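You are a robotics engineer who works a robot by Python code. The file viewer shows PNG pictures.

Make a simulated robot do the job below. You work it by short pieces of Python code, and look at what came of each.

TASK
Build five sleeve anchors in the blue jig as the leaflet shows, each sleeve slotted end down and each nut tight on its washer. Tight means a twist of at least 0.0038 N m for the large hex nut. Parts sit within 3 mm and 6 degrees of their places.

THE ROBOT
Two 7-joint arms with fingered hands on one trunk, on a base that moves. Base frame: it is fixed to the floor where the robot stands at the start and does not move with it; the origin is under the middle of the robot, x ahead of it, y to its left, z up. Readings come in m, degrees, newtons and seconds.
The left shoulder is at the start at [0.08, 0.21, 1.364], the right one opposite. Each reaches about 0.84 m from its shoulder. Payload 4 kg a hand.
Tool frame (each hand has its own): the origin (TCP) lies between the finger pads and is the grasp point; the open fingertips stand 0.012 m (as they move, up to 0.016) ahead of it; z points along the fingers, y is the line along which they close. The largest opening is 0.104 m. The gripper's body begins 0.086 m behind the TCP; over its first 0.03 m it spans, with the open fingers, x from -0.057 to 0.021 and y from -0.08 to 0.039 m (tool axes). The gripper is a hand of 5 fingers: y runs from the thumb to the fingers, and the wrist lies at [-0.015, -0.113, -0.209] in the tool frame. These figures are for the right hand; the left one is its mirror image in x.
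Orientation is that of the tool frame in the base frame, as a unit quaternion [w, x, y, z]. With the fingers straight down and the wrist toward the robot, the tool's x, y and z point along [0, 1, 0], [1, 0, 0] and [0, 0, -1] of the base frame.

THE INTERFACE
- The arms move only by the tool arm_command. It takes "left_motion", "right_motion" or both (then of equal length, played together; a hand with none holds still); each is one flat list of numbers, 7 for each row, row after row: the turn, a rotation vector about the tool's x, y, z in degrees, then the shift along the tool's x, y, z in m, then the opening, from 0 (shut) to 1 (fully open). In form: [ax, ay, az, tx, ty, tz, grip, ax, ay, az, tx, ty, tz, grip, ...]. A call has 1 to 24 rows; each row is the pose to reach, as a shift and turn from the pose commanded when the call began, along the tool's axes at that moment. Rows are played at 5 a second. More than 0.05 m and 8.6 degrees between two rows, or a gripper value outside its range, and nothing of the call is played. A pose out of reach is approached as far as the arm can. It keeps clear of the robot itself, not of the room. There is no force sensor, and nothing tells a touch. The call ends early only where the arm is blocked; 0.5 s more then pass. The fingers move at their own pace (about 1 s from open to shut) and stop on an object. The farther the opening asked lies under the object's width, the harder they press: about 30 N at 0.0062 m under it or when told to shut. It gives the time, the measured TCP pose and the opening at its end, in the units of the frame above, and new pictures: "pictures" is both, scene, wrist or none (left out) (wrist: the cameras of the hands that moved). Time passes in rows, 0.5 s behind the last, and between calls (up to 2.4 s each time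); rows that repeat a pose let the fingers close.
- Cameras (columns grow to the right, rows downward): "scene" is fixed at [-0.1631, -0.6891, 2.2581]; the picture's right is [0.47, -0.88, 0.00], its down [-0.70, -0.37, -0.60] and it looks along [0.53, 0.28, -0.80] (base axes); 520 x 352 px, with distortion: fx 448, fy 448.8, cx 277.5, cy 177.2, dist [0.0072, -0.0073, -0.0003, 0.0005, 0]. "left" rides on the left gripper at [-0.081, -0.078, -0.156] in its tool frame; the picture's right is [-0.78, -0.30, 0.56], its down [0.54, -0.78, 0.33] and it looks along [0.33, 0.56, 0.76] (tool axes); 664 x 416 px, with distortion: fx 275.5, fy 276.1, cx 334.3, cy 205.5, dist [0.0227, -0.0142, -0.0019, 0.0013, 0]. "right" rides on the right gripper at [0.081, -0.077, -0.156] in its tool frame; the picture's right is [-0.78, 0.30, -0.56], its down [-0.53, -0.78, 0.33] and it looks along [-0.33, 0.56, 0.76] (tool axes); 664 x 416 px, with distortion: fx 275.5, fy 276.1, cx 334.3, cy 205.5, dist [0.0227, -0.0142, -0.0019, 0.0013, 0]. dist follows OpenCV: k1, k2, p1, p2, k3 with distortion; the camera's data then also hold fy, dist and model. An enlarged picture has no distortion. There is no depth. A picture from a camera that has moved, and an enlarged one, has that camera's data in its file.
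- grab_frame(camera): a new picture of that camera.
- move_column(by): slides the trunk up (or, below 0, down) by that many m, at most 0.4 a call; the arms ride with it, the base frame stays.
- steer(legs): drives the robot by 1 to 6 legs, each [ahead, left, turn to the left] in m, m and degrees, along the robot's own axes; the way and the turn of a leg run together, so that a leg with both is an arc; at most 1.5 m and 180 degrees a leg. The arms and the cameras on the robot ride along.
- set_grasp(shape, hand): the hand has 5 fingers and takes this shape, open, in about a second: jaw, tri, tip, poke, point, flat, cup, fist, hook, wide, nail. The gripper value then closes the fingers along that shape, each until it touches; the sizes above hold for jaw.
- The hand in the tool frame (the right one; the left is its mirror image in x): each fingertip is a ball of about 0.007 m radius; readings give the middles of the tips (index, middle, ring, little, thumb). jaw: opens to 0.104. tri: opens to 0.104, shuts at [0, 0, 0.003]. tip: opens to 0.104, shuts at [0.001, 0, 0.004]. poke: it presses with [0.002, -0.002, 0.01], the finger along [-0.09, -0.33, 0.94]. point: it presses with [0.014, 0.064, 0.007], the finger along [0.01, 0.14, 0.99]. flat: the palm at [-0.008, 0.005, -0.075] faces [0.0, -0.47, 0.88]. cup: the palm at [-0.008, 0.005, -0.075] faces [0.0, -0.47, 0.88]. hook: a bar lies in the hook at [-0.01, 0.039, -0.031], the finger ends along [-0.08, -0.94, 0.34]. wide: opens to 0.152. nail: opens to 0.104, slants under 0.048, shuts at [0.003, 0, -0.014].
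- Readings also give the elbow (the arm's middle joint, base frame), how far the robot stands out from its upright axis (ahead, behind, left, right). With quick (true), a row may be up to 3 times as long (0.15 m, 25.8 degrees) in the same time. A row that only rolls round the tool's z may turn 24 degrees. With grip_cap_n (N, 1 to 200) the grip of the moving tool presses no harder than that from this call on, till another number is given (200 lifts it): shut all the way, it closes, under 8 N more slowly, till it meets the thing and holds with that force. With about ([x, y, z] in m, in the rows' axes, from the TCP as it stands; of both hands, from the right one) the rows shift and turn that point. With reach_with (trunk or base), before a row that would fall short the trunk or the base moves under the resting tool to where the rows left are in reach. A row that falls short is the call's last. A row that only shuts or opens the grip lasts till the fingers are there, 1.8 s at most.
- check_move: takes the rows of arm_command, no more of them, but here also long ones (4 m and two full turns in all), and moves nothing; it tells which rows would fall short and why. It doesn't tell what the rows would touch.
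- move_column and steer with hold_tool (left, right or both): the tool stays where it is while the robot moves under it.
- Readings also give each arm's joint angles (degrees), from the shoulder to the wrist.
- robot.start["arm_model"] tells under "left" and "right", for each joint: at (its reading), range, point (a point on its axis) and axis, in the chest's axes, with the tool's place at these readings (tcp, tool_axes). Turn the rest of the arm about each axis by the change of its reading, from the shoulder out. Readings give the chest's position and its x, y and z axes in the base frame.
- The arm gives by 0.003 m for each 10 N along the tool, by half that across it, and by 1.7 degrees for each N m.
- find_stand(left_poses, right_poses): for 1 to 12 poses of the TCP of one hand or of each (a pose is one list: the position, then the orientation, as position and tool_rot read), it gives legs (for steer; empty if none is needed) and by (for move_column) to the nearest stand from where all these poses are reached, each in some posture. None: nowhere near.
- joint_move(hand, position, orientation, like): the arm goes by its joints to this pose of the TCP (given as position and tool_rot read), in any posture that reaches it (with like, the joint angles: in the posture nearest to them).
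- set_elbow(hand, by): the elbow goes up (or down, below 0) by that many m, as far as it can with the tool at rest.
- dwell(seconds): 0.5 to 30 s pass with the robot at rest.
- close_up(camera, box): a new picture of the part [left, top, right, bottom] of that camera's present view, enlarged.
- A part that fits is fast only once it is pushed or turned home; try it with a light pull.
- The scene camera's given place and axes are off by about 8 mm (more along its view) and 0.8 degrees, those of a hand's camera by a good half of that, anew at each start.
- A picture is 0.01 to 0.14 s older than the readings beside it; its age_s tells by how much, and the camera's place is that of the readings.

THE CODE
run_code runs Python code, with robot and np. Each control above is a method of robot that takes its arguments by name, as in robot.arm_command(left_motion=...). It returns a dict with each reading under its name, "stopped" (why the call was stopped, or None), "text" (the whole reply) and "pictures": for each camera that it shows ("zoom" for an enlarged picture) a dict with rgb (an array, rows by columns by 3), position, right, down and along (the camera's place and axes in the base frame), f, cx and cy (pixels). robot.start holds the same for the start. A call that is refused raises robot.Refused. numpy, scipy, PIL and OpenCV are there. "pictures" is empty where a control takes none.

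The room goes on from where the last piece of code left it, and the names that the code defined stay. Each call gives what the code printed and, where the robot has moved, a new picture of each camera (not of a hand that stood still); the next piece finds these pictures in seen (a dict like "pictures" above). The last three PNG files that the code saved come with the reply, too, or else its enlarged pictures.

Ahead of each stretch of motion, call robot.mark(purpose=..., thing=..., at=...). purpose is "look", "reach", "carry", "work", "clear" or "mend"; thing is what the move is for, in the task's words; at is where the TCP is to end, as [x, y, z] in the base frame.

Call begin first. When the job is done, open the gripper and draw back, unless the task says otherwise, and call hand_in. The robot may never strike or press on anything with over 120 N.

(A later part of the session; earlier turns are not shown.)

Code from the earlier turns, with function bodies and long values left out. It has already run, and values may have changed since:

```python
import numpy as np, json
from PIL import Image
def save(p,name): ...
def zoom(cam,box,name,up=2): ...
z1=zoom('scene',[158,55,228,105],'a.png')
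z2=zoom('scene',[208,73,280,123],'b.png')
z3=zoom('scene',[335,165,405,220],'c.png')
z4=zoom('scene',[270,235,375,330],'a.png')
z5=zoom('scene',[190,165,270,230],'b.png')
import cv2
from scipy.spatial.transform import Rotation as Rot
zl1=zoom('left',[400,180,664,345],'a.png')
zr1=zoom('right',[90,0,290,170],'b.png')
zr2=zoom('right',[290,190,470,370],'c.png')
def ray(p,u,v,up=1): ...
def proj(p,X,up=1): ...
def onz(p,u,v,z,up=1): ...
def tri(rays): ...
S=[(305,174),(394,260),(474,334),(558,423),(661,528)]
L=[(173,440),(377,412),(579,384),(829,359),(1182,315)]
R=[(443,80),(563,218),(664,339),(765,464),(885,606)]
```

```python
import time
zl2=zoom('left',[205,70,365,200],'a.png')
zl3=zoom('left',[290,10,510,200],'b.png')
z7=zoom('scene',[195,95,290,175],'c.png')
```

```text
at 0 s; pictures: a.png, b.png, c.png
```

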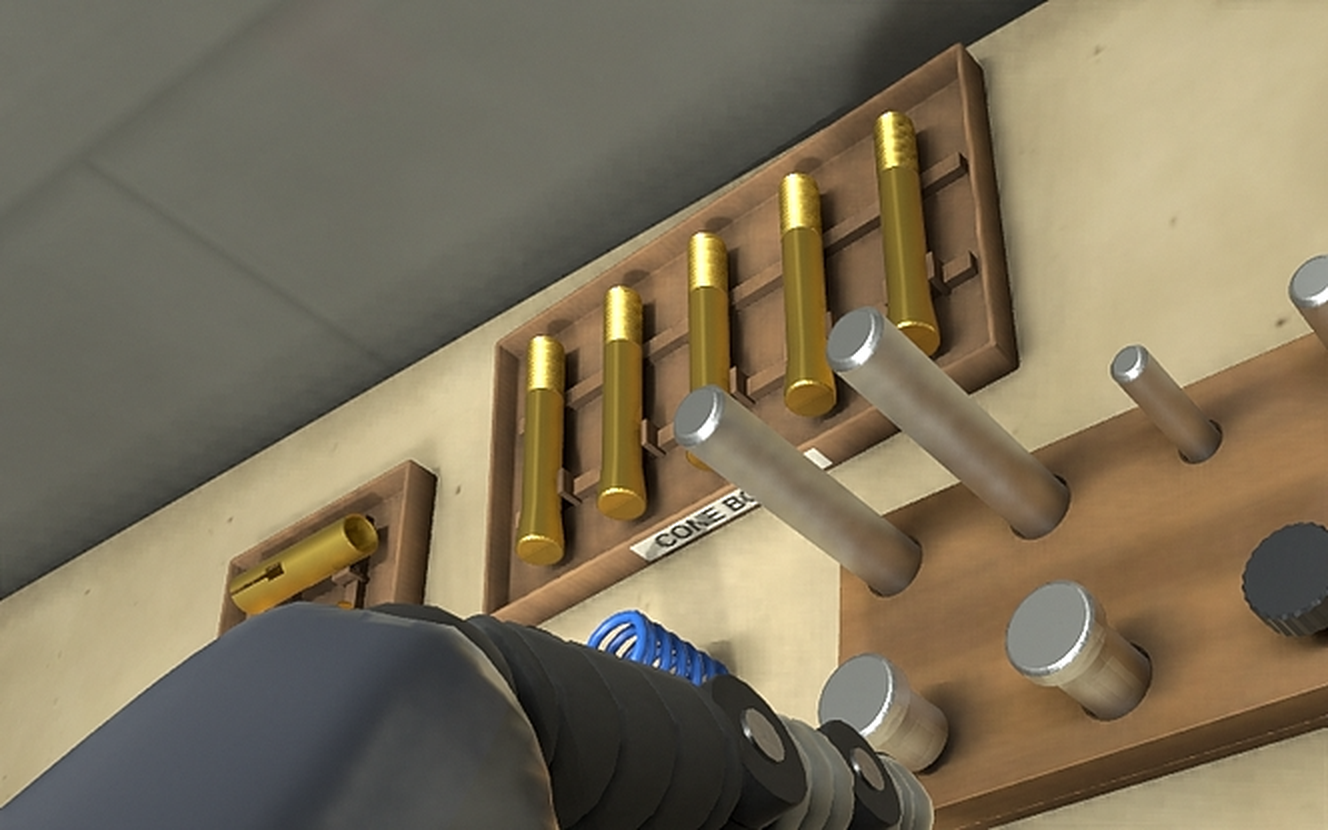

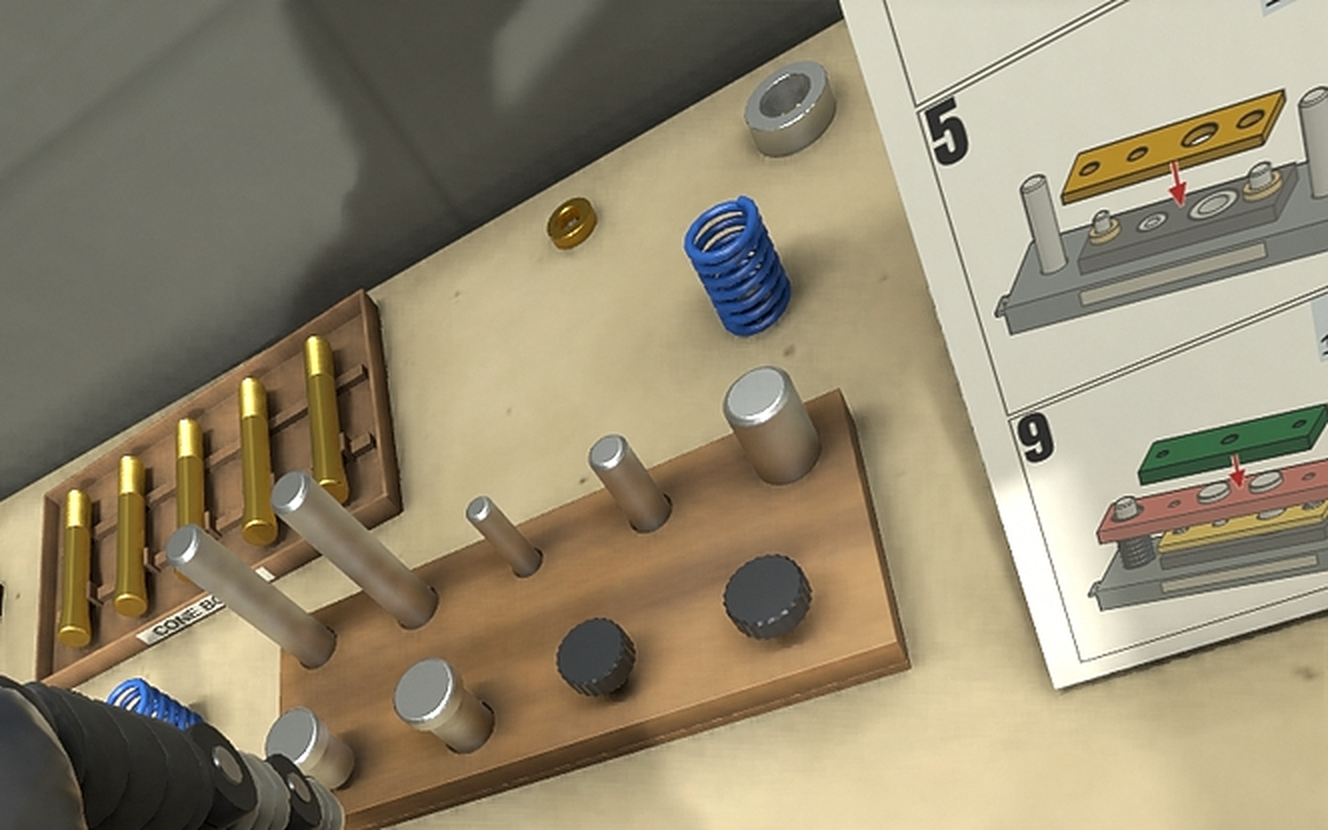

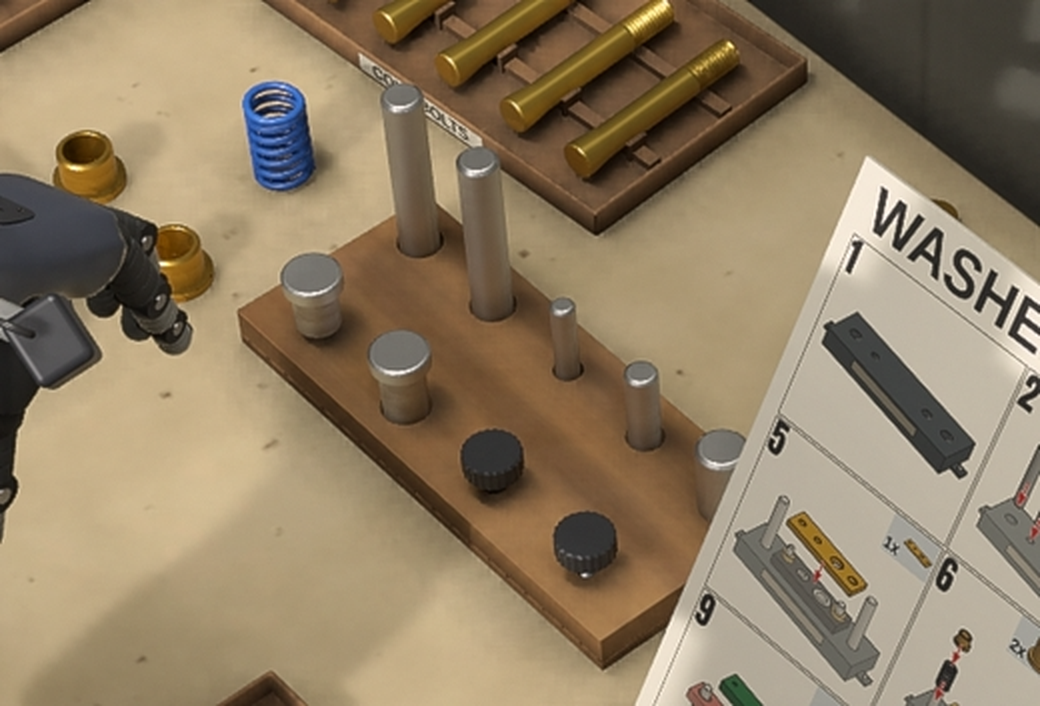

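```python
from scipy.optimize import least_squares
OBS=[]  # (cam, shot id, pic, name, u, v, up)
def add(cam,shot,p,d,up=2):
    meta={k:v for k,v in p.items() if k!='rgb'}
    for n,(u,v) in d.items(): OBS.append((cam,shot,meta,n,u,v,up))
add('scene',0,z5,{f'nut{i}':S[i] for i in range(5)}); add('left',0,zl1,{f'nut{i}':L[i] for i in range(5)}); add('right',0,zr1,{f'nut{i}':R[i] for i in range(5)})
add('scene',0,z4,dict(h0=(309,131),h1=(403,223),h2=(503,321),h3=(605,421),h4=(712,525),jt_a=(311,48),jt_b=(217,123),t_jb=(217,160),jt_c=(814,535),jt_d=(714,624),t_jd=(711,653),t_s4=(150,169),t_s5=(751,165),t_s6=(212,368),scr0=(244,96)))
add('right',0,zr2,dict(h0=(491,174),h1=(593,297),jt_a=(482,68),jt_b=(394,158),t_jb=(350,183),jt_c=(944,636),jt_d=(902,760),t_jd=(832,754),t_s4=(277,192),t_s5=(789,217),t_s6=(369,466),scr0=(382,108)))
add('scene',0,z5,dict(t_s1=(322,525),t_s2=(665,325),t_s3=(781,404),t_blk=(758,64),t_card=(779,163)))
add('left',0,zl1,dict(t_s1=(740,733),t_s2=(624,154),t_s3=(865,71)))
add('right',0,zr1,dict(t_s1=(455,496),t_s2=(852,405),t_s3=(967,516),t_blk=(932,201),t_card=(957,294)))
add('left',0,zl3,dict(t_blk=(909,668),t_card=(1057,688),p1=(184,544),p2=(291,493),p3=(479,509),p4=(608,451),p6=(424,690),p7=(594,653),p8=(767,592),t_bt=(401,512),t_s7=(583,481)))
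add('scene',0,z7,dict(t_blk=(603,668),p1=(401,97),p2=(478,161),p3=(563,305),p4=(641,374),p6=(399,351),p7=(491,453),p8=(585,537),t_bt=(598,234),t_s7=(627,309)))
add('scene',0,z2,dict(bc0=(187,287),bc1=(283,352),bc2=(382,422),bc3=(487,494),bc4=(590,568),btr_a=(414,49),btr_b=(957,403)))
add('left',0,zl2,dict(bc0=(540,549),bc1=(621,503),bc3=(810,398),btr_a=(496,342),btr_b=(961,43)))
def corr(meta,d):
    m=dict(meta); Rm=np.c_[m['right'],m['down'],m['along']]
    U,_,Vt=np.linalg.svd(Rm); Rm=U@Vt
    m['position']=np.array(m['position'])+Rm@d[:3]
    Rn=Rm@Rot.from_rotvec(d[3:]).as_matrix()
    m['right'],m['down'],m['along']=Rn.T
    return m
CAL={'scene':np.zeros(6),'left':np.zeros(6),'right':np.zeros(6)}
PT={}
def bundle(verbose=True):
    global CAL,PT,TZ,JZ
    names=sorted({o[3] for o in OBS}); cams=['scene','left','right']
    X0=[]
    for n in names:
        rs=[ray(corr(o[2],CAL[o[0]]),o[4],o[5],o[6]) for o in OBS if o[3]==n]
        if n in PT: X0.append(PT[n])
        elif len(rs)>1: X0.append(tri(rs)[0])
        else: o,d=rs[0]; X0.append(o+d*(0.87-o[2])/d[2])
    x0=np.r_[np.concatenate([CAL[c] for c in cams]),0.845,0.88,0.88,0.86,np.ravel(X0)]
    def res(x,det=False):
        cal={c:x[6*i:6*i+6] for i,c in enumerate(cams)}; tz,jz,nz,bz=x[18:22]; P=dict(zip(names,x[22:].reshape(-1,3)))
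        r=[]
        for cam,shot,m,n,u,v,up in OBS:
            mm=corr(m,cal[cam]); e=(proj(mm,P[n],up)[0]-[u,v])/(m['f']*up)   # radians
            r+=list(e/(0.0005 if cam=='scene' else 0.0012))
        if det: return np.array(r).reshape(-1,2)
        r+=list(cal['scene'][:3]/[0.005,0.005,0.010])+list(cal['scene'][3:]/np.radians(0.5))
        for c in ('left','right'): r+=list(cal[c][:3]/[0.003,0.003,0.005])+list(cal[c][3:]/np.radians(0.3))
        for n in names:
            if n.startswith('t_'): r.append((P[n][2]-tz)/0.0004)
            if n[0]=='h' or n.startswith('jt_'): r.append((P[n][2]-jz)/0.0002)
            if n.startswith('nut'): r.append((P[n][2]-nz)/0.0002)
            if n.startswith('bc'): r.append((P[n][2]-bz)/0.0003)
        return np.array(r)
    s=least_squares(res,x0,loss='soft_l1',x_scale=0.001)
    x=s.x; CAL={c:x[6*i:6*i+6] for i,c in enumerate(cams)}; PT=dict(zip(names,x[22:].reshape(-1,3))); TZ,JZ=x[18:20]
    cov=np.linalg.inv(s.jac.T@s.jac); sd=np.sqrt(np.diag(cov))
    if verbose:
        for i,c in enumerate(cams): print(c,CAL[c][:3]*1000,np.degrees(CAL[c][3:]),'sd',sd[6*i:6*i+3]*1000,np.degrees(sd[6*i+3:6*i+6]))
        print('levels',x[18:22],sd[18:22])
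        e=res(x,True); print('rms',np.sqrt((e**2).mean()))
        for o,ee in zip(OBS,e):
            if np.abs(ee).max()>2: print('  out',o[0],o[1],o[3],ee)
    return s
s=bundle()
for n in PT: print(n,PT[n])
```

```text
scene [ 0.0211  0.0652 -1.3423] [ 0.1066 -0.6034 -0.1699] sd [4.3526 4.2035 9.0172] [0.1638 0.1769 0.2122]
left [ 0.7099 -0.7987 -1.3033] [ 0.1296  0.1635 -0.0373] sd [2.5233 2.5183 3.7196] [0.2238 0.2031 0.2163]
right [-1.1562 -0.4687 -0.5415] [ 0.0007  0.0656 -0.0456] sd [2.598  2.4301 3.2634] [0.1813 0.176  0.1635]
levels [0.8563 0.8907 0.8827 0.8723] [0.005  0.0048 0.0048 0.0063]
rms 3.0398075983979007
  out right 0 jt_d [-2.4877  0.0509]
  out right 0 t_card [-0.3649  2.4774]
  out scene 0 t_s7 [25.5317 30.5518]
bc0 [1.0568 0.277  0.8723]
bc1 [1.0457 0.234  0.8723]
bc2 [1.0332 0.1892 0.8723]
bc3 [1.0213 0.1436 0.8722]
bc4 [1.0084 0.0985 0.8723]
btr_a [1.1903 0.2745 0.8715]
btr_b [1.1264 0.0341 0.8712]
h0 [ 0.4913 -0.3882  0.8907]
h1 [ 0.4701 -0.4468  0.8907]
h2 [ 0.4488 -0.506   0.8907]
h3 [ 0.4277 -0.5644  0.8907]
h4 [ 0.4068 -0.6231  0.8907]
jt_a [ 0.53   -0.3694  0.8907]
jt_b [ 0.4743 -0.349   0.8907]
jt_c [ 0.4235 -0.6623  0.8906]
jt_d [ 0.3682 -0.6411  0.8907]
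nut0 [0.6146 0.0373 0.8827]
nut1 [ 0.5979 -0.0111  0.8827]
nut2 [ 0.5833 -0.0533  0.8827]
nut3 [ 0.5659 -0.0976  0.8827]
nut4 [ 0.5466 -0.1509  0.8827]
p1 [0.9218 0.1357 0.9716]
p2 [0.9047 0.0834 0.9696]
p3 [0.8848 0.0296 0.9188]
p4 [ 0.8641 -0.0242  0.9207]
p6 [0.8291 0.0848 0.9126]
p7 [0.8042 0.0211 0.9005]
p8 [ 0.7824 -0.0415  0.8996]
scr0 [ 0.506  -0.3472  0.864 ]
t_blk [ 0.7501 -0.0673  0.8562]
t_bt [0.9831 0.0739 0.8563]
t_card [ 0.7136 -0.0985  0.8566]
t_jb [ 0.4745 -0.3498  0.8563]
t_jd [ 0.3689 -0.6429  0.8563]
t_s1 [ 0.5074 -0.0383  0.8563]
t_s2 [ 0.634  -0.0977  0.8563]
t_s3 [ 0.6245 -0.1505  0.8562]
t_s4 [ 0.4553 -0.3247  0.8563]
t_s5 [ 0.5891 -0.5693  0.8562]
t_s6 [ 0.3823 -0.397   0.8564]
t_s7 [ 0.9234 -0.0067  0.8564]
at 0 s; pictures: none, as the robot has not moved
```

```python
OBS=[o for o in OBS if o[3]!='t_s7']; PT.pop('t_s7')
s=bundle()
def C(p,cam): 
    m=corr({k:v for k,v in p.items() if k!='rgb'},CAL[cam]); m['rgb']=p['rgb']; return m
tiles=[]
for x0 in range(60,520,115):
    for y0 in range(20,352,80):
        tiles.append(C(robot.close_up(camera='scene',box=[x0,y0,min(520,x0+120),min(352,y0+85)])['pictures']['zoom'],'scene'))
def ortho(pics,xr,yr,z,res=0.0015,grid=0.1):
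    xs=np.arange(xr[1],xr[0],-res); ys=np.arange(yr[1],yr[0],-res)
    Y,X=np.meshgrid(ys,xs); P=np.c_[X.ravel(),Y.ravel(),np.full(X.size,z)]
    out=np.zeros(X.shape+(3,),np.uint8)
    for p in pics:
        uv=proj(p,P).astype(np.float32); h,w=p['rgb'].shape[:2]
        front=((P-p['position'])@p['along']>0)
        ok=((uv[:,0]>=0)&(uv[:,0]<=w-1)&(uv[:,1]>=0)&(uv[:,1]<=h-1)&front).reshape(X.shape)
        im=cv2.remap(p['rgb'],uv[:,0].reshape(X.shape),uv[:,1].reshape(X.shape),cv2.INTER_CUBIC)
        out[ok]=im[ok]
    if grid:
        for gx in np.arange(np.ceil(xr[0]/grid)*grid,xr[1],grid):
            r=int(round((xr[1]-gx)/res)); cv2.line(out,(0,r),(out.shape[1],r),(0,255,255),1); cv2.putText(out,f'{gx:.2f}',(2,r-2),0,0.4,(255,255,0),1)
        for gy in np.arange(np.ceil(yr[0]/grid)*grid,yr[1],grid):
            c=int(round((yr[1]-gy)/res)); cv2.line(out,(c,0),(c,out.shape[0]),(0,255,255),1); cv2.putText(out,f'{gy:.2f}',(c+2,12),0,0.4,(255,255,0),1)
    return out
Image.fromarray(ortho(tiles,(0.1,1.5),(-1.2,0.95),TZ+0.01)).save('a.png')
```

```text
scene [-0.123   1.0727 -1.8465] [ 0.1635 -0.5972 -0.2088] sd [4.3574 4.3015 9.1283] [0.1654 0.1779 0.2134]
left [ 0.6663 -0.8566 -1.4327] [ 0.1763  0.0964 -0.0298] sd [2.5258 2.5303 3.7309] [0.2303 0.1942 0.2168]
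right [-1.0903 -0.7915 -0.4568] [ 0.0232  0.0694 -0.0545] sd [2.5877 2.4757 3.2702] [0.1817 0.1766 0.1654]
levels [0.8563 0.8907 0.8828 0.874 ] [0.005  0.0048 0.0049 0.0062]
rms 0.47355816361016656
  out right 0 jt_d [-2.4437  0.0607]
  out right 0 t_card [-0.3054  2.5087]
at 0 s; pictures: a.png
```

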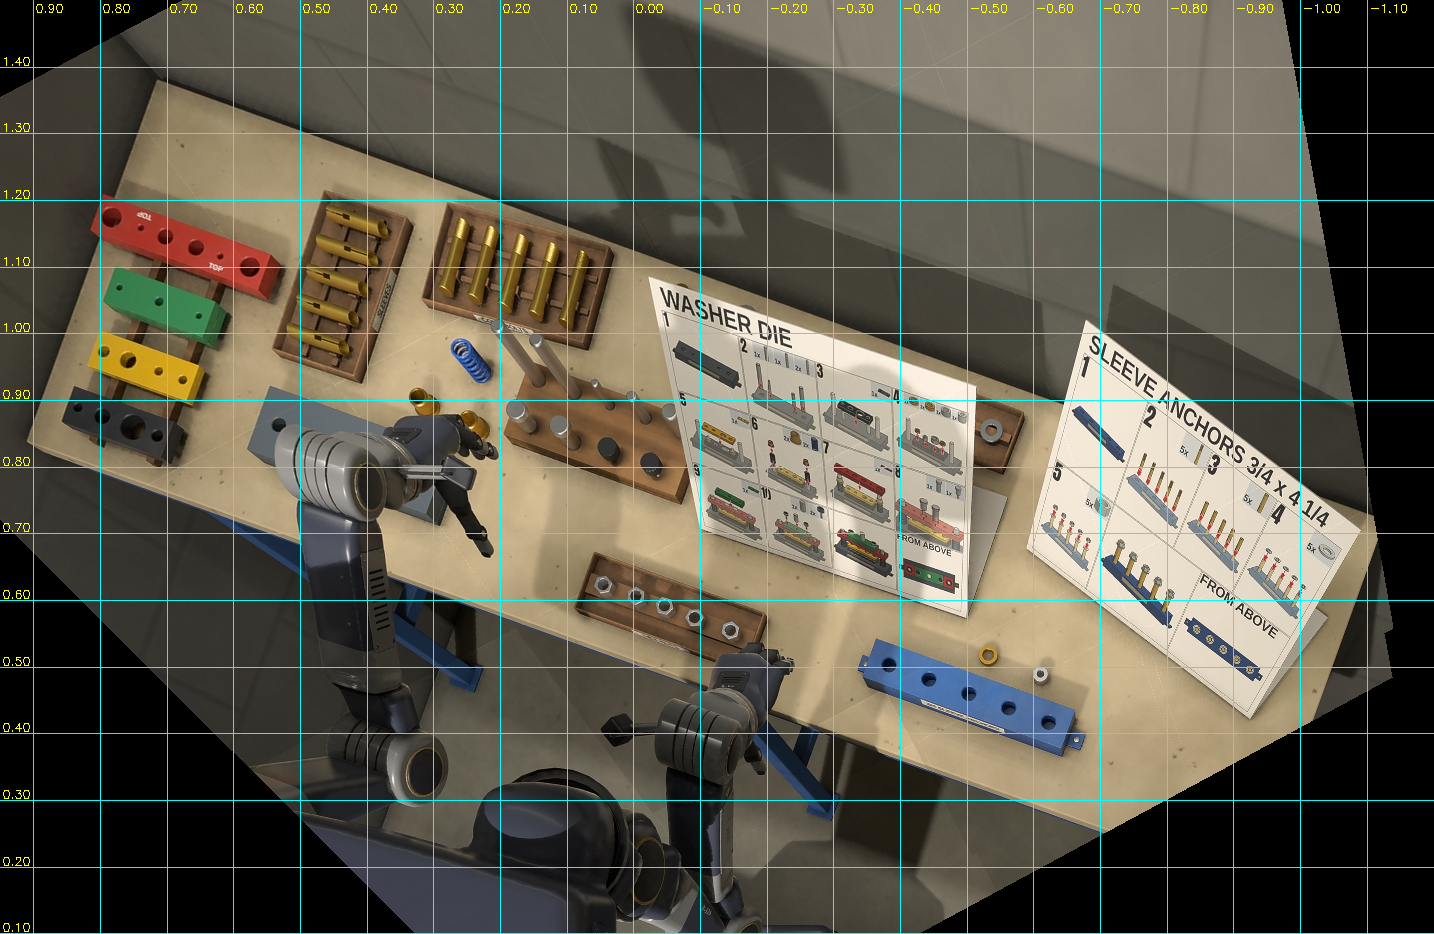

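```python
z8=zoom('scene',[0,100,300,352],'a.png')
z9=zoom('scene',[150,0,520,200],'b.png')
zr3=zoom('right',[0,80,400,416],'c.png')
sc=C(robot.start['pictures']['scene'],'scene')
H=np.radians(-19.6); U=np.array([np.cos(H),np.sin(H),0]); V=np.array([-np.sin(H),np.cos(H),0]); Z=np.array([0,0,1.])
def uv(X): X=np.array(X); return np.array([X@U,X@V,X[2]])
def xyz(u,v,z): return u*U+v*V+z*Z
for n in PT: print(n,uv(PT[n]))
```

```text
bc0 [0.9023 0.615  0.874 ]
bc1 [0.9063 0.5709 0.874 ]
bc2 [0.9096 0.5246 0.874 ]
bc3 [0.9136 0.4776 0.874 ]
bc4 [0.9166 0.4308 0.874 ]
btr_a [1.0288 0.6575 0.8733]
btr_b [1.0497 0.4102 0.8725]
h0 [ 0.5935 -0.2006  0.8907]
h1 [ 0.5933 -0.263   0.8907]
h2 [ 0.5931 -0.3259  0.8907]
h3 [ 0.5928 -0.388   0.8907]
h4 [ 0.5929 -0.4504  0.8907]
jt_a [ 0.6237 -0.1699  0.8907]
jt_b [ 0.5644 -0.1694  0.8906]
jt_c [ 0.6218 -0.4817  0.8906]
jt_d [ 0.5626 -0.4803  0.8907]
nut0 [0.5669 0.2418 0.8827]
nut1 [0.5673 0.1905 0.8828]
nut2 [0.5677 0.1458 0.8828]
nut3 [0.5662 0.0982 0.8827]
nut4 [0.5659 0.0416 0.8828]
p1 [0.8227 0.4368 0.9729]
p2 [0.8241 0.382  0.9708]
p3 [0.8236 0.3248 0.9198]
p4 [0.8223 0.2672 0.9216]
p6 [0.7525 0.3579 0.9137]
p7 [0.7506 0.2898 0.9013]
p8 [0.7512 0.2237 0.9002]
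scr0 [ 0.5937 -0.1571  0.864 ]
t_blk [0.7298 0.1887 0.8562]
t_bt [0.9024 0.4002 0.8562]
t_card [0.7058 0.1471 0.8566]
t_jb [ 0.5648 -0.1701  0.8563]
t_jd [ 0.5638 -0.4818  0.8562]
t_s1 [0.4912 0.1345 0.8563]
t_s2 [0.6305 0.121  0.8563]
t_s3 [0.6392 0.0681 0.8562]
t_s4 [ 0.5383 -0.1528  0.8563]
t_s5 [ 0.7467 -0.3384  0.8562]
t_s6 [ 0.4938 -0.2456  0.8564]
at 0 s; pictures: a.png, b.png, c.png
```

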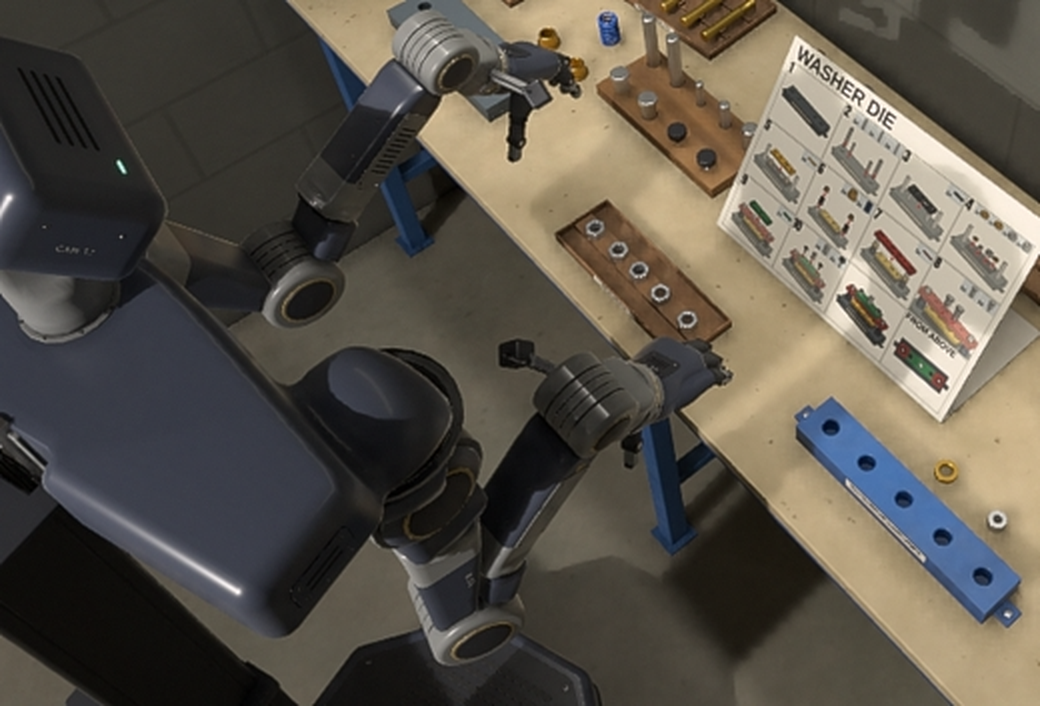

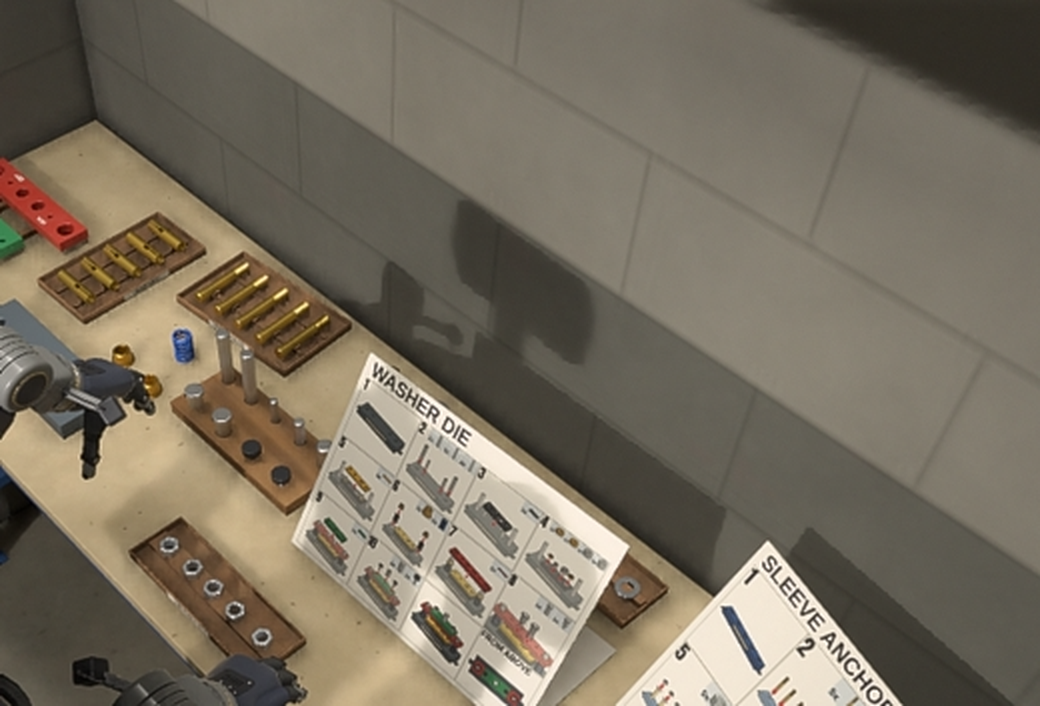

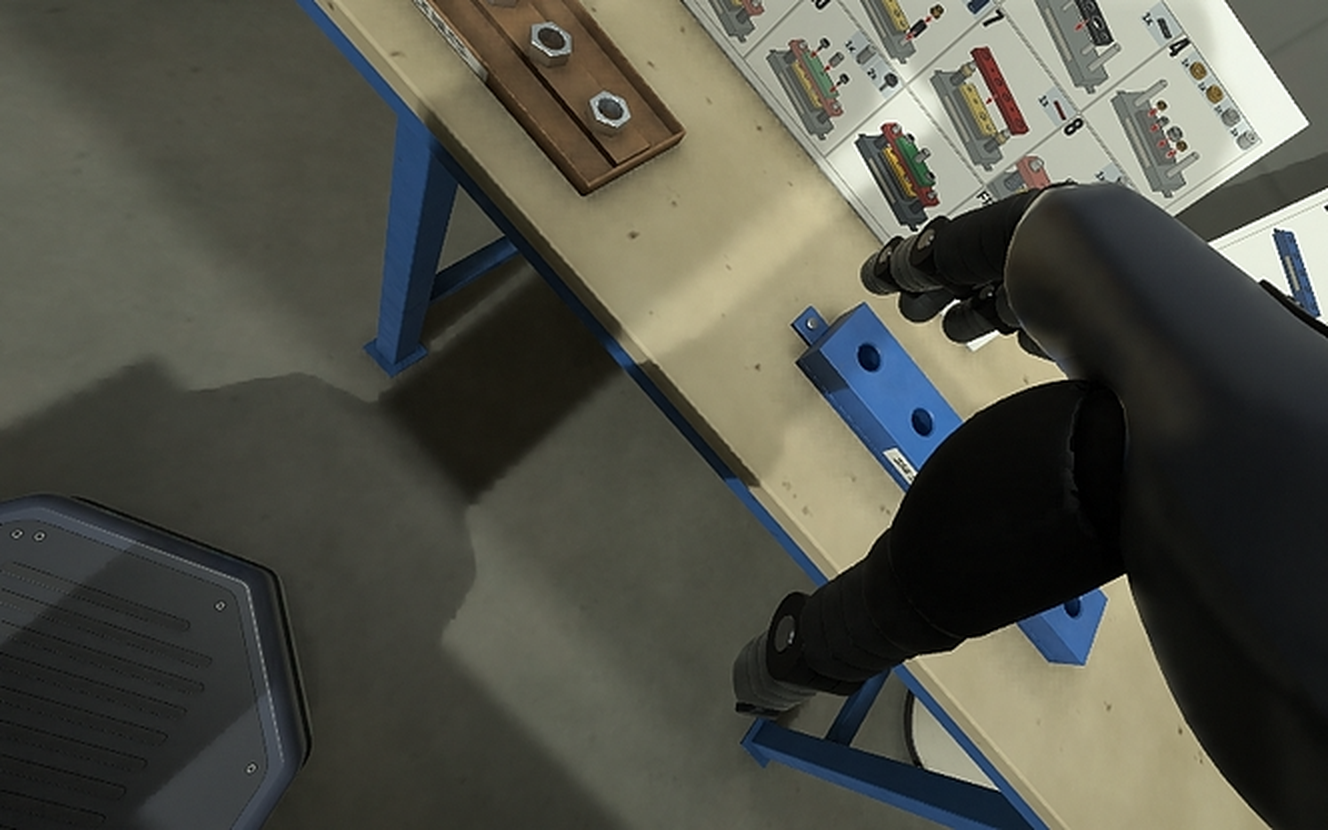

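```python
Z8,Z9,ZR3,ZL2,ZL3,Z3,Z1,Z2,Z4=C(z8,'scene'),C(z9,'scene'),C(zr3,'right'),C(zl2,'left'),C(zl3,'left'),C(z3,'scene'),C(z1,'scene'),C(z2,'scene'),C(z4,'scene')
print('mid leg foot',[uv(onz(Z8,*q,0.0,2)) for q in [(672,555),(697,536),(652,530)]],[uv(onz(ZR3,*q,0.0,2)) for q in [(391,376),(427,351),(364,347)]])
print('left leg foot',[uv(onz(Z8,*q,0.0,2)) for q in [(411,257),(434,241),(395,240)]])
print('right leg foot',[uv(onz(ZR3,*q,0.0,2)) for q in [(741,742),(765,767)]])
print('left wall/floor',[uv(onz(Z8,*q,0.0,2)) for q in [(350,253),(235,322),(395,228)]])
print('bucket',[uv(onz(ZR3,*q,zz,2)) for q in [(905,730)] for zz in (0,0.15,0.3)])
print('base corners', tri([ray(Z8,597,690,2),ray(ZR3,311,750,2)]), [onz(ZR3,*q,zz,2) for q in [(278,572),(311,750),(75,497)] for zz in (0.1,0.2,0.3)])
print('table edge front',[uv(onz(Z8,*q,TZ,2)) for q in [(290,0),(500,228),(950,704)]])
print('table edge back',[uv(onz(Z9,*q,TZ,2)) for q in [(96,120),(712,592)]])
print('card1 top right',uv(tri([ray(Z3,569,216,2),ray(ZR3,1308,124,2)])[0]),tri([ray(Z3,569,216,2),ray(ZR3,1308,124,2)])[1])
print('card1 feet',uv(onz(Z4,603,117,TZ,2)),uv(onz(Z3,511,697,TZ,2)))
print('wall joint', [ (uv(t[0]),t[1]) for t in [tri([ray(Z9,224,143,2),ray(ZL2,85,158,2)]),tri([ray(Z9,300,192,2),ray(ZL2,85,158,2)])]])
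print('washer',[uv(onz(Z3,558,400,TZ+h,2)) for h in (0.012,0.018)], 'tray',[uv(onz(Z3,*q,TZ,2)) for q in [(533,592),(742,428)]],[uv(onz(Z3,*q,TZ+0.016,2)) for q in [(535,560),(746,398),(553,245),(428,464)]])
# sleeves
zz=TZ+0.0185
for a,b in [((220,422),(370,549)),((336,356),(487,480)),((450,292),(601,416)),((563,230),(714,350)),((673,168),(824,286))]:
    print('sleeve',uv(onz(Z1,*a,zz,2)),uv(onz(Z1,*b,zz,2)))
for a,b in [((187,287),(428,125)),((283,352),(524,188)),((382,422),(624,255)),((487,494),(728,324)),((590,568),(832,393))]:
    A=onz(Z2,*a,0.874,2);B=onz(Z2,*b,0.874,2); print('bolt',uv(A),uv(B),np.linalg.norm(A-B))
```

```text
mid leg foot [array([0.527 , 0.1337, 0.    ]), array([0.5857, 0.1313, 0.    ]), array([0.5299, 0.1979, 0.    ])] [array([0.5217, 0.1376, 0.    ]), array([0.5851, 0.1404, 0.    ]), array([0.5226, 0.1982, 0.    ])]
left leg foot [array([0.5296, 1.0562, 0.    ]), array([0.5911, 1.0596, 0.    ]), array([0.528 , 1.1205, 0.    ])]
right leg foot [array([ 0.5204, -0.7212,  0.    ]), array([ 0.5204, -0.7866,  0.    ])]
left wall/floor [array([0.4351, 1.1565, 0.    ]), array([0.1605, 1.1612, 0.    ]), array([0.5457, 1.1496, 0.    ])]
bucket [array([ 0.7476, -1.0088,  0.    ]), array([ 0.6945, -0.9009,  0.15  ]), array([ 0.6413, -0.793 ,  0.3   ])]
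base corners (array([ 0.155 , -0.2265,  0.5863]), [0.6, 0.6]) [array([ 0.2424, -0.0981,  0.1   ]), array([ 0.243 , -0.1064,  0.2   ]), array([ 0.2436, -0.1147,  0.3   ]), array([ 0.0867, -0.2488,  0.1   ]), array([ 0.1007, -0.2441,  0.2   ]), array([ 0.1146, -0.2395,  0.3   ]), array([0.241 , 0.1218, 0.1   ]), array([0.2417, 0.0946, 0.2   ]), array([0.2424, 0.0674, 0.3   ])]
table edge front [array([0.4849, 0.9623, 0.8563]), array([0.4765, 0.348 , 0.8563]), array([ 0.474 , -0.517 ,  0.8563])]
table edge back [array([1.0689, 1.1504, 0.8563]), array([ 1.0707, -0.2963,  0.8563])]
card1 top right [ 0.8633 -0.2731  1.1213] [0.2, 0.2]
card1 feet [ 0.714  -0.2752  0.8563] [ 0.9038 -0.2737  0.8563]
wall joint [(array([1.0736, 0.7508, 1.0151]), [2.8, 2.8]), (array([1.0253, 0.604 , 1.0438]), [70.7, 70.7])]
washer [array([ 0.9847, -0.2189,  0.8683]), array([ 0.9807, -0.221 ,  0.8743])] tray [array([ 0.9356, -0.2544,  0.8563]), array([ 1.025 , -0.2577,  0.8563])] [array([ 0.9345, -0.2527,  0.8723]), array([ 1.0233, -0.2567,  0.8723]), array([ 1.024 , -0.1823,  0.8723]), array([ 0.9368, -0.21  ,  0.8723])]
sleeve [0.7701 0.8114 0.8748] [0.7716 0.728  0.8748]
sleeve [0.8166 0.8129 0.8748] [0.8184 0.7297 0.8748]
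sleeve [0.8629 0.814  0.8748] [0.8639 0.73   0.8748]
sleeve [0.9093 0.8146 0.8748] [0.9106 0.7314 0.8748]
sleeve [0.9557 0.8158 0.8748] [0.9568 0.7327 0.8748]
bolt [0.9021 0.6153 0.874 ] [1.0081 0.6241 0.874 ] 0.10628528822031665
bolt [0.9062 0.5707 0.874 ] [1.0119 0.5791 0.874 ] 0.10597102273393481
bolt [0.9095 0.5245 0.874 ] [1.0153 0.5327 0.874 ] 0.10611914295246068
bolt [0.9136 0.4773 0.874 ] [1.0191 0.4856 0.874 ] 0.10581332347775668
bolt [0.9166 0.4308 0.874 ] [1.0228 0.4394 0.874 ] 0.10654201294352589
at 0 s; pictures: none, as the robot has not moved
```

```python
def zc(cam,box,name=None,up=2):
    p=robot.close_up(camera=cam, box=[int(round(b)) for b in box])['pictures']['zoom']
    if name:
        im=Image.fromarray(p['rgb'])
        if up!=1: im=im.resize((im.width*up,im.height*up),Image.LANCZOS)
        im.save(name)
    return C(p,cam)
za=zc('scene',[130,95,215,165],'a.png')
zb=zc('scene',[170,205,265,275],'b.png')
zd=zc('right',[325,210,385,260],'c.png')
for z in (za,zb,zd): print(z['f'])
```

```text
2263.7
2263.7
2290.8
at 0 s; pictures: a.png, b.png, c.png
```

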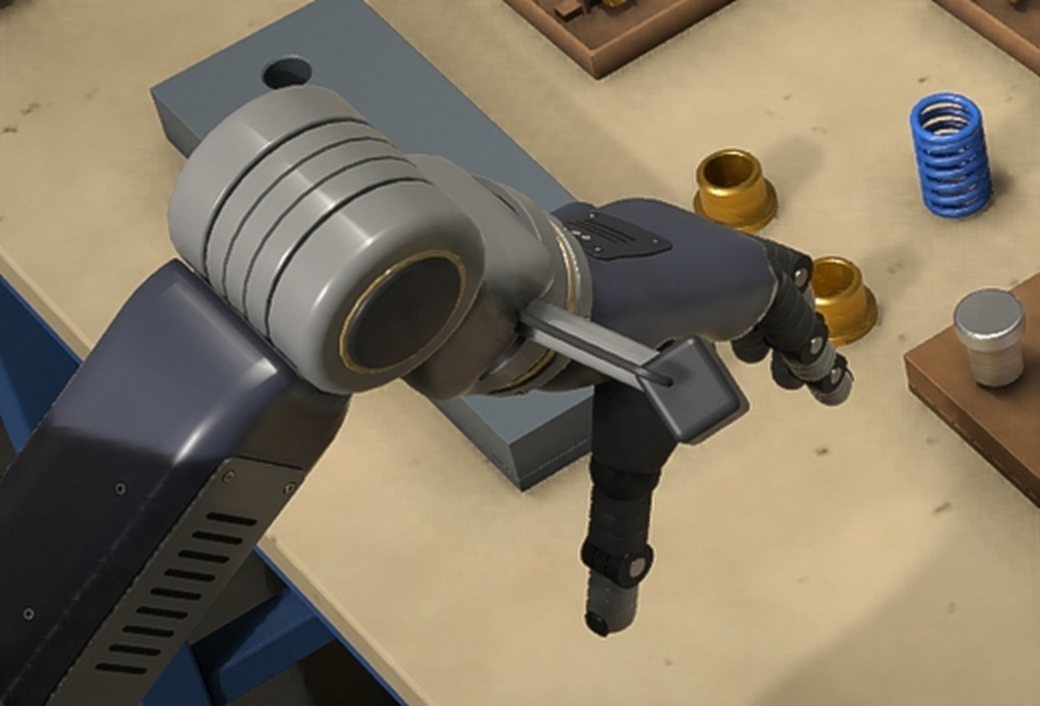

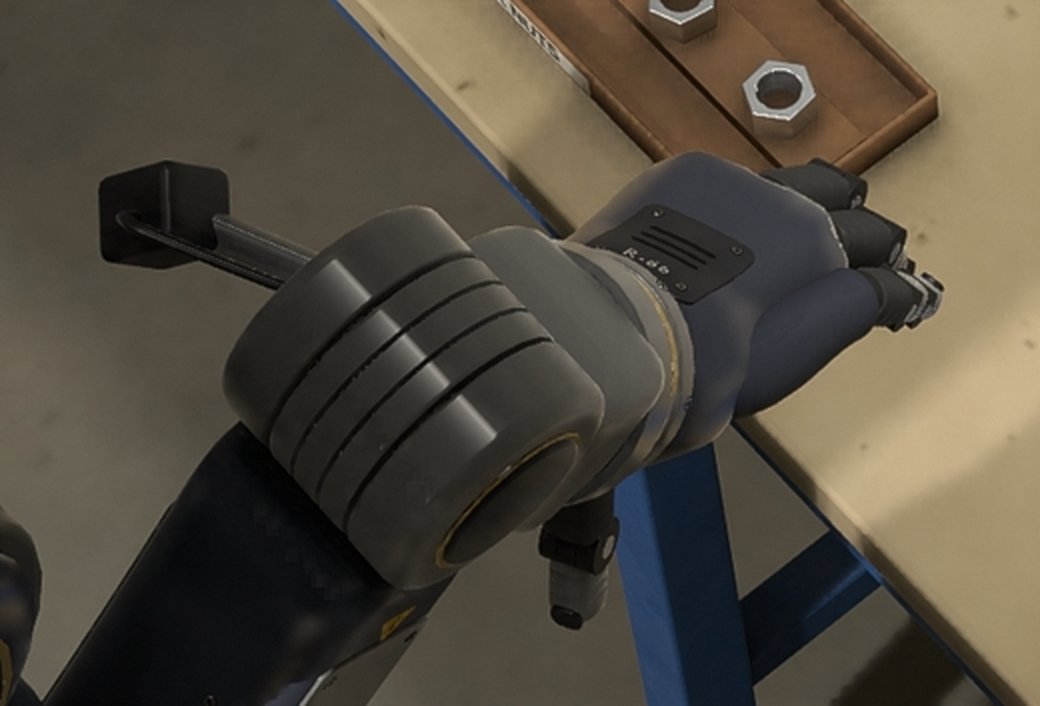

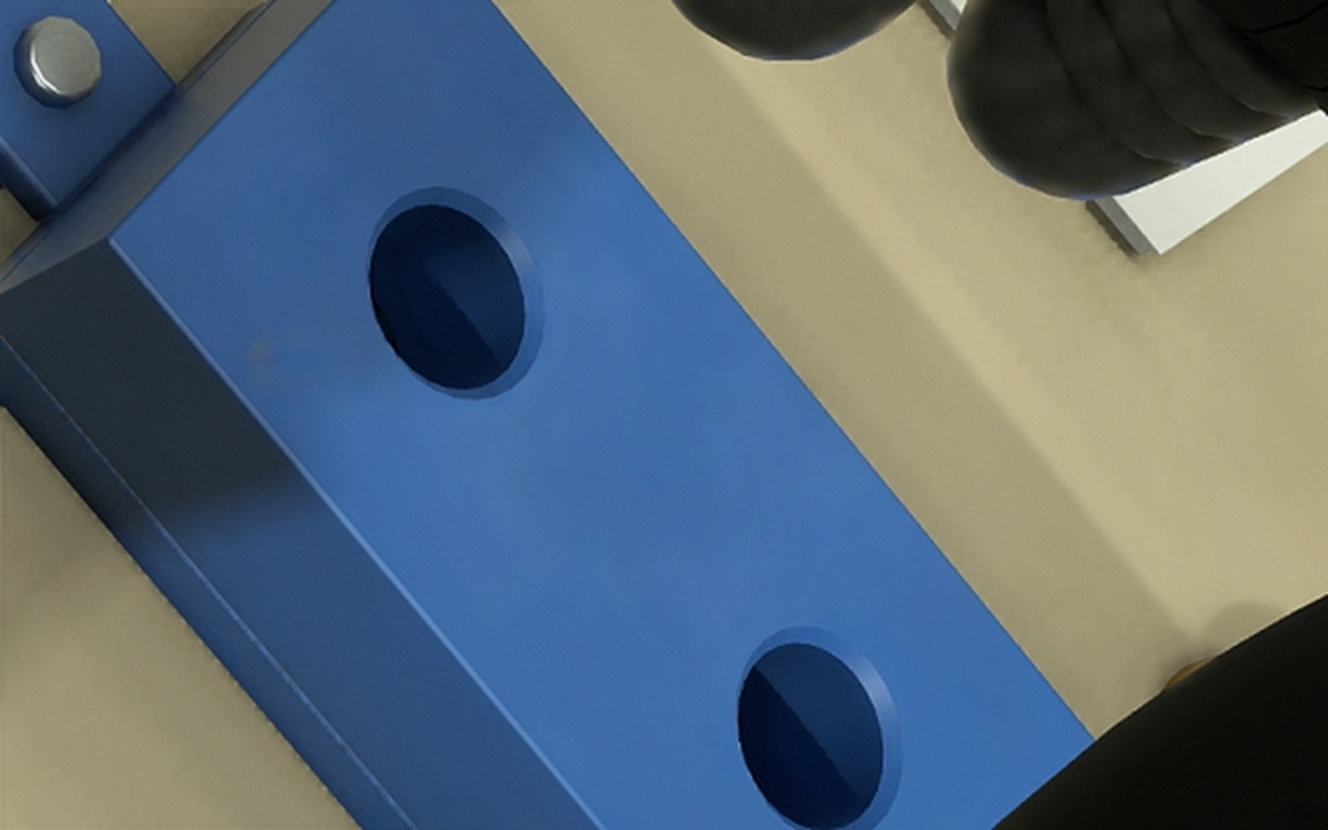

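```python
def circfit(P):
    P=np.array(P)[:,:2]; A=np.c_[2*P,np.ones(len(P))]; s=np.linalg.lstsq(A,(P**2).sum(1),rcond=None)[0]
    return s[:2],np.sqrt(s[2]+s[:2]@s[:2])
print('hole outer',circfit([onz(zd,*q,JZ,2) for q in [(440,186),(366,265),(472,400),(544,315),(510,220),(395,358)]]))
print('hole inner',circfit([onz(zd,*q,JZ-0.0015,2) for q in [(436,205),(526,312),(464,389),(500,238)]]))
ze=zc('scene',[325,285,355,310],'a.png')
zf=zc('scene',[228,88,268,116],'b.png')
zg=zc('scene',[165,72,205,100],'c.png')
print(ze['f'],zf['f'],zg['f'])
ZL1=C(zl1,'left')
print('nut corners',[uv(onz(ZL1,*q,0.8828,2)) for q in [(821,299),(895,327),(905,390),(836,422),(763,392),(758,330)]], circfit([onz(ZL1,*q,0.8828,2) for q in [(821,299),(895,327),(905,390),(836,422),(763,392),(758,330)]]), circfit([onz(ZL1,*q,0.8828,2) for q in [(780,357),(826,323),(879,362),(834,397)]]))
print('washer',circfit([onz(Z3,*q,0.872,2) for q in [(501,400),(558,354),(616,402),(560,449)]]),circfit([onz(Z3,*q,0.872,2) for q in [(528,401),(558,377),(588,402),(559,425)]]))
```

```text
hole outer (array([ 0.4923, -0.3885]), np.float64(0.011714062236154758))
hole inner (array([ 0.4924, -0.3888]), np.float64(0.010105986655730712))
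6330.5 5666.2 5666.2
nut corners [array([0.5795, 0.0959, 0.8828]), array([0.5711, 0.0853, 0.8828]), array([0.5576, 0.0877, 0.8828]), array([0.5525, 0.1011, 0.8828]), array([0.5608, 0.1118, 0.8828]), array([0.5746, 0.1088, 0.8828])] (array([ 0.5662, -0.0971]), np.float64(0.013827923847040876)) (array([ 0.5662, -0.0972]), np.float64(0.008351081830989867))
washer (array([ 0.8511, -0.5373]), np.float64(0.01689467053927644)) (array([ 0.8511, -0.5371]), np.float64(0.00867702793652883))
at 0 s; pictures: a.png, b.png, c.png
```

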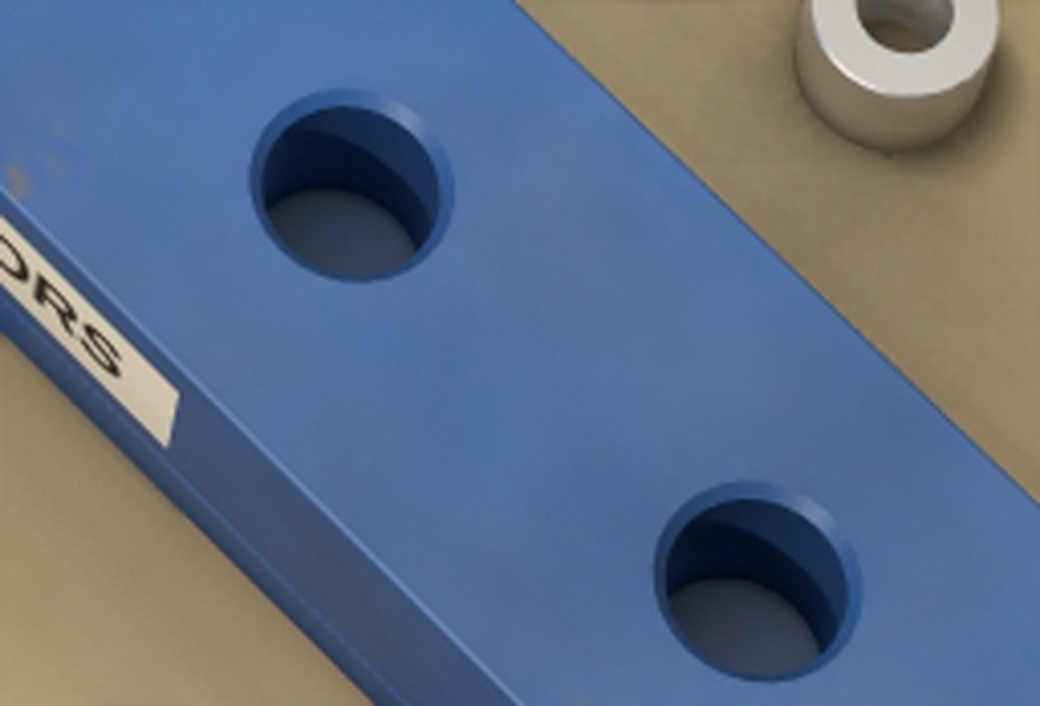

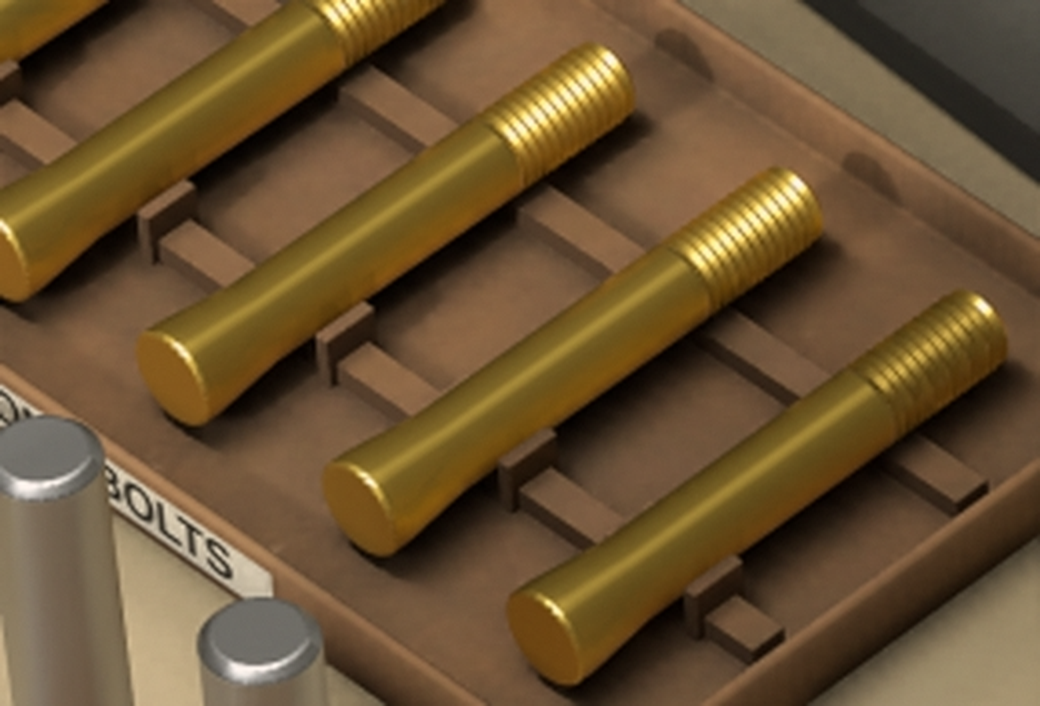

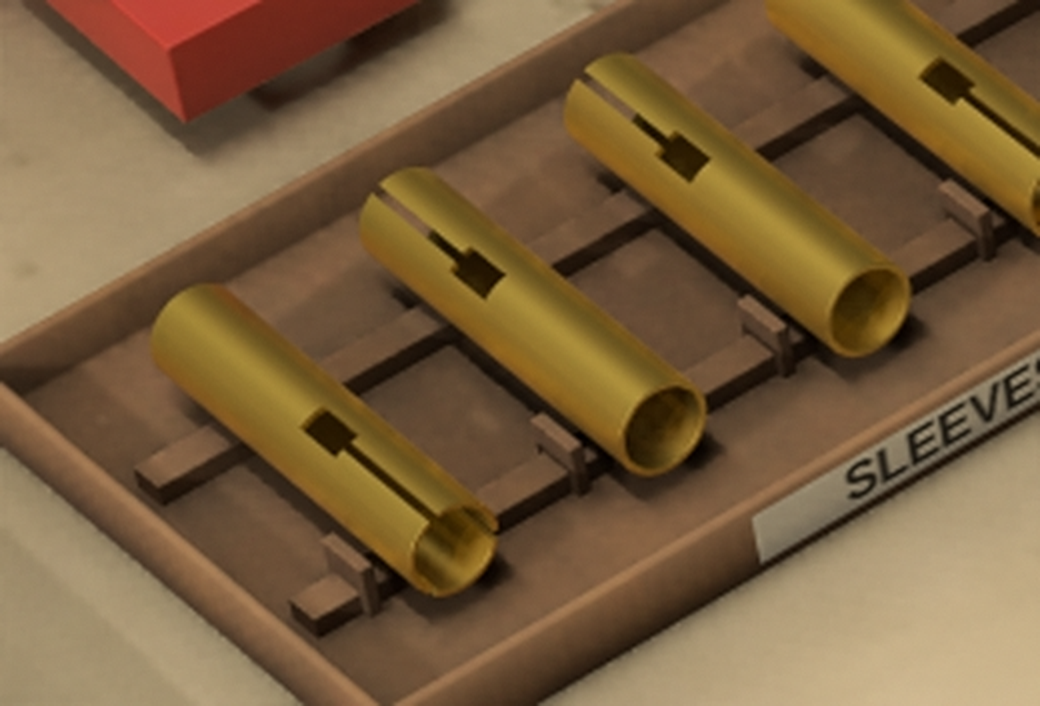

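```python
def basis(a):
    a=np.array(a,float);a/=np.linalg.norm(a); t=np.array([0,0,1.]) if abs(a[2])<0.9 else np.array([1.,0,0])
    e1=np.cross(a,t);e1/=np.linalg.norm(e1); return e1,np.cross(a,e1)
def circle(c,a,r,n=48):
    e1,e2=basis(a); t=np.linspace(0,2*np.pi,n+1)[:,None]; return np.array(c)+r*(np.cos(t)*e1+np.sin(t)*e2)
def sil(p,A,B,r):
    A=np.array(A);B=np.array(B);a=(B-A)/np.linalg.norm(B-A); w=p['position']-A; w=w-a*(w@a); d=np.linalg.norm(w); w/=d; n=np.cross(a,w)
    c=r/d; s=np.sqrt(1-c*c)
    return [np.array([A+r*(c*w+k*s*n),B+r*(c*w+k*s*n)]) for k in (1,-1)]
def cyl(p,A,B,r): a=np.array(B)-np.array(A); return [circle(A,a,r),circle(B,a,r)]+sil(p,A,B,r)
def draw(p,curves,name=None,up=2,col=(255,0,255),im=None):
    if im is None:
        im=Image.fromarray(p['rgb']); im=np.array(im.resize((im.width*up,im.height*up),Image.LANCZOS))
    for c in curves:
        c=np.atleast_2d(c)
        if ((c-p['position'])@p['along']).min()<0.01: continue
        q=proj(p,c,up)
        if np.abs(q).max()>20000: continue
        if len(q)==1: cv2.drawMarker(im,tuple(int(round(t)) for t in q[0]),col,cv2.MARKER_CROSS,12,1)
        else: cv2.polylines(im,[np.round(q*16).astype(np.int32)],False,col,1,cv2.LINE_AA,4)
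    if name: Image.fromarray(im).save(name)
    return im
cs=[]
for h in ('h3','h4'):
    cs+=[circle(PT[h],Z,0.0117),circle(PT[h]-0.0015*Z,Z,0.0101),circle(PT[h]-0.028*Z,Z,0.0101)]
draw(ze,cs,'a.png')
BOLT=[]
for a,b in [((187,287),(428,125)),((283,352),(524,188)),((382,422),(624,255)),((487,494),(728,324)),((590,568),(832,393))]:
    BOLT.append((onz(Z2,*a,0.874,2),onz(Z2,*b,0.874,2)))
cs=[]
for A,B in BOLT:
    a=(B-A)/np.linalg.norm(B-A); cs+=cyl(zf,A+0.018*a,A+0.106*a,0.008)+[circle(A,a,0.0095),circle(A+0.079*a,a,0.008)]
draw(zf,cs,'b.png')
SLV=[]
for a,b in [((220,422),(370,549)),((336,356),(487,480)),((450,292),(601,416)),((563,230),(714,350)),((673,168),(824,286))]:
    SLV.append((onz(Z1,*a,0.8755,2),onz(Z1,*b,0.8755,2)))
cs=[]
for A,B in SLV: cs+=cyl(zg,A,B,0.0097)+[circle(B,B-A,0.0085)]
_=draw(zg,cs,'c.png')
```

```text
at 0 s; pictures: a.png, b.png, c.png
```

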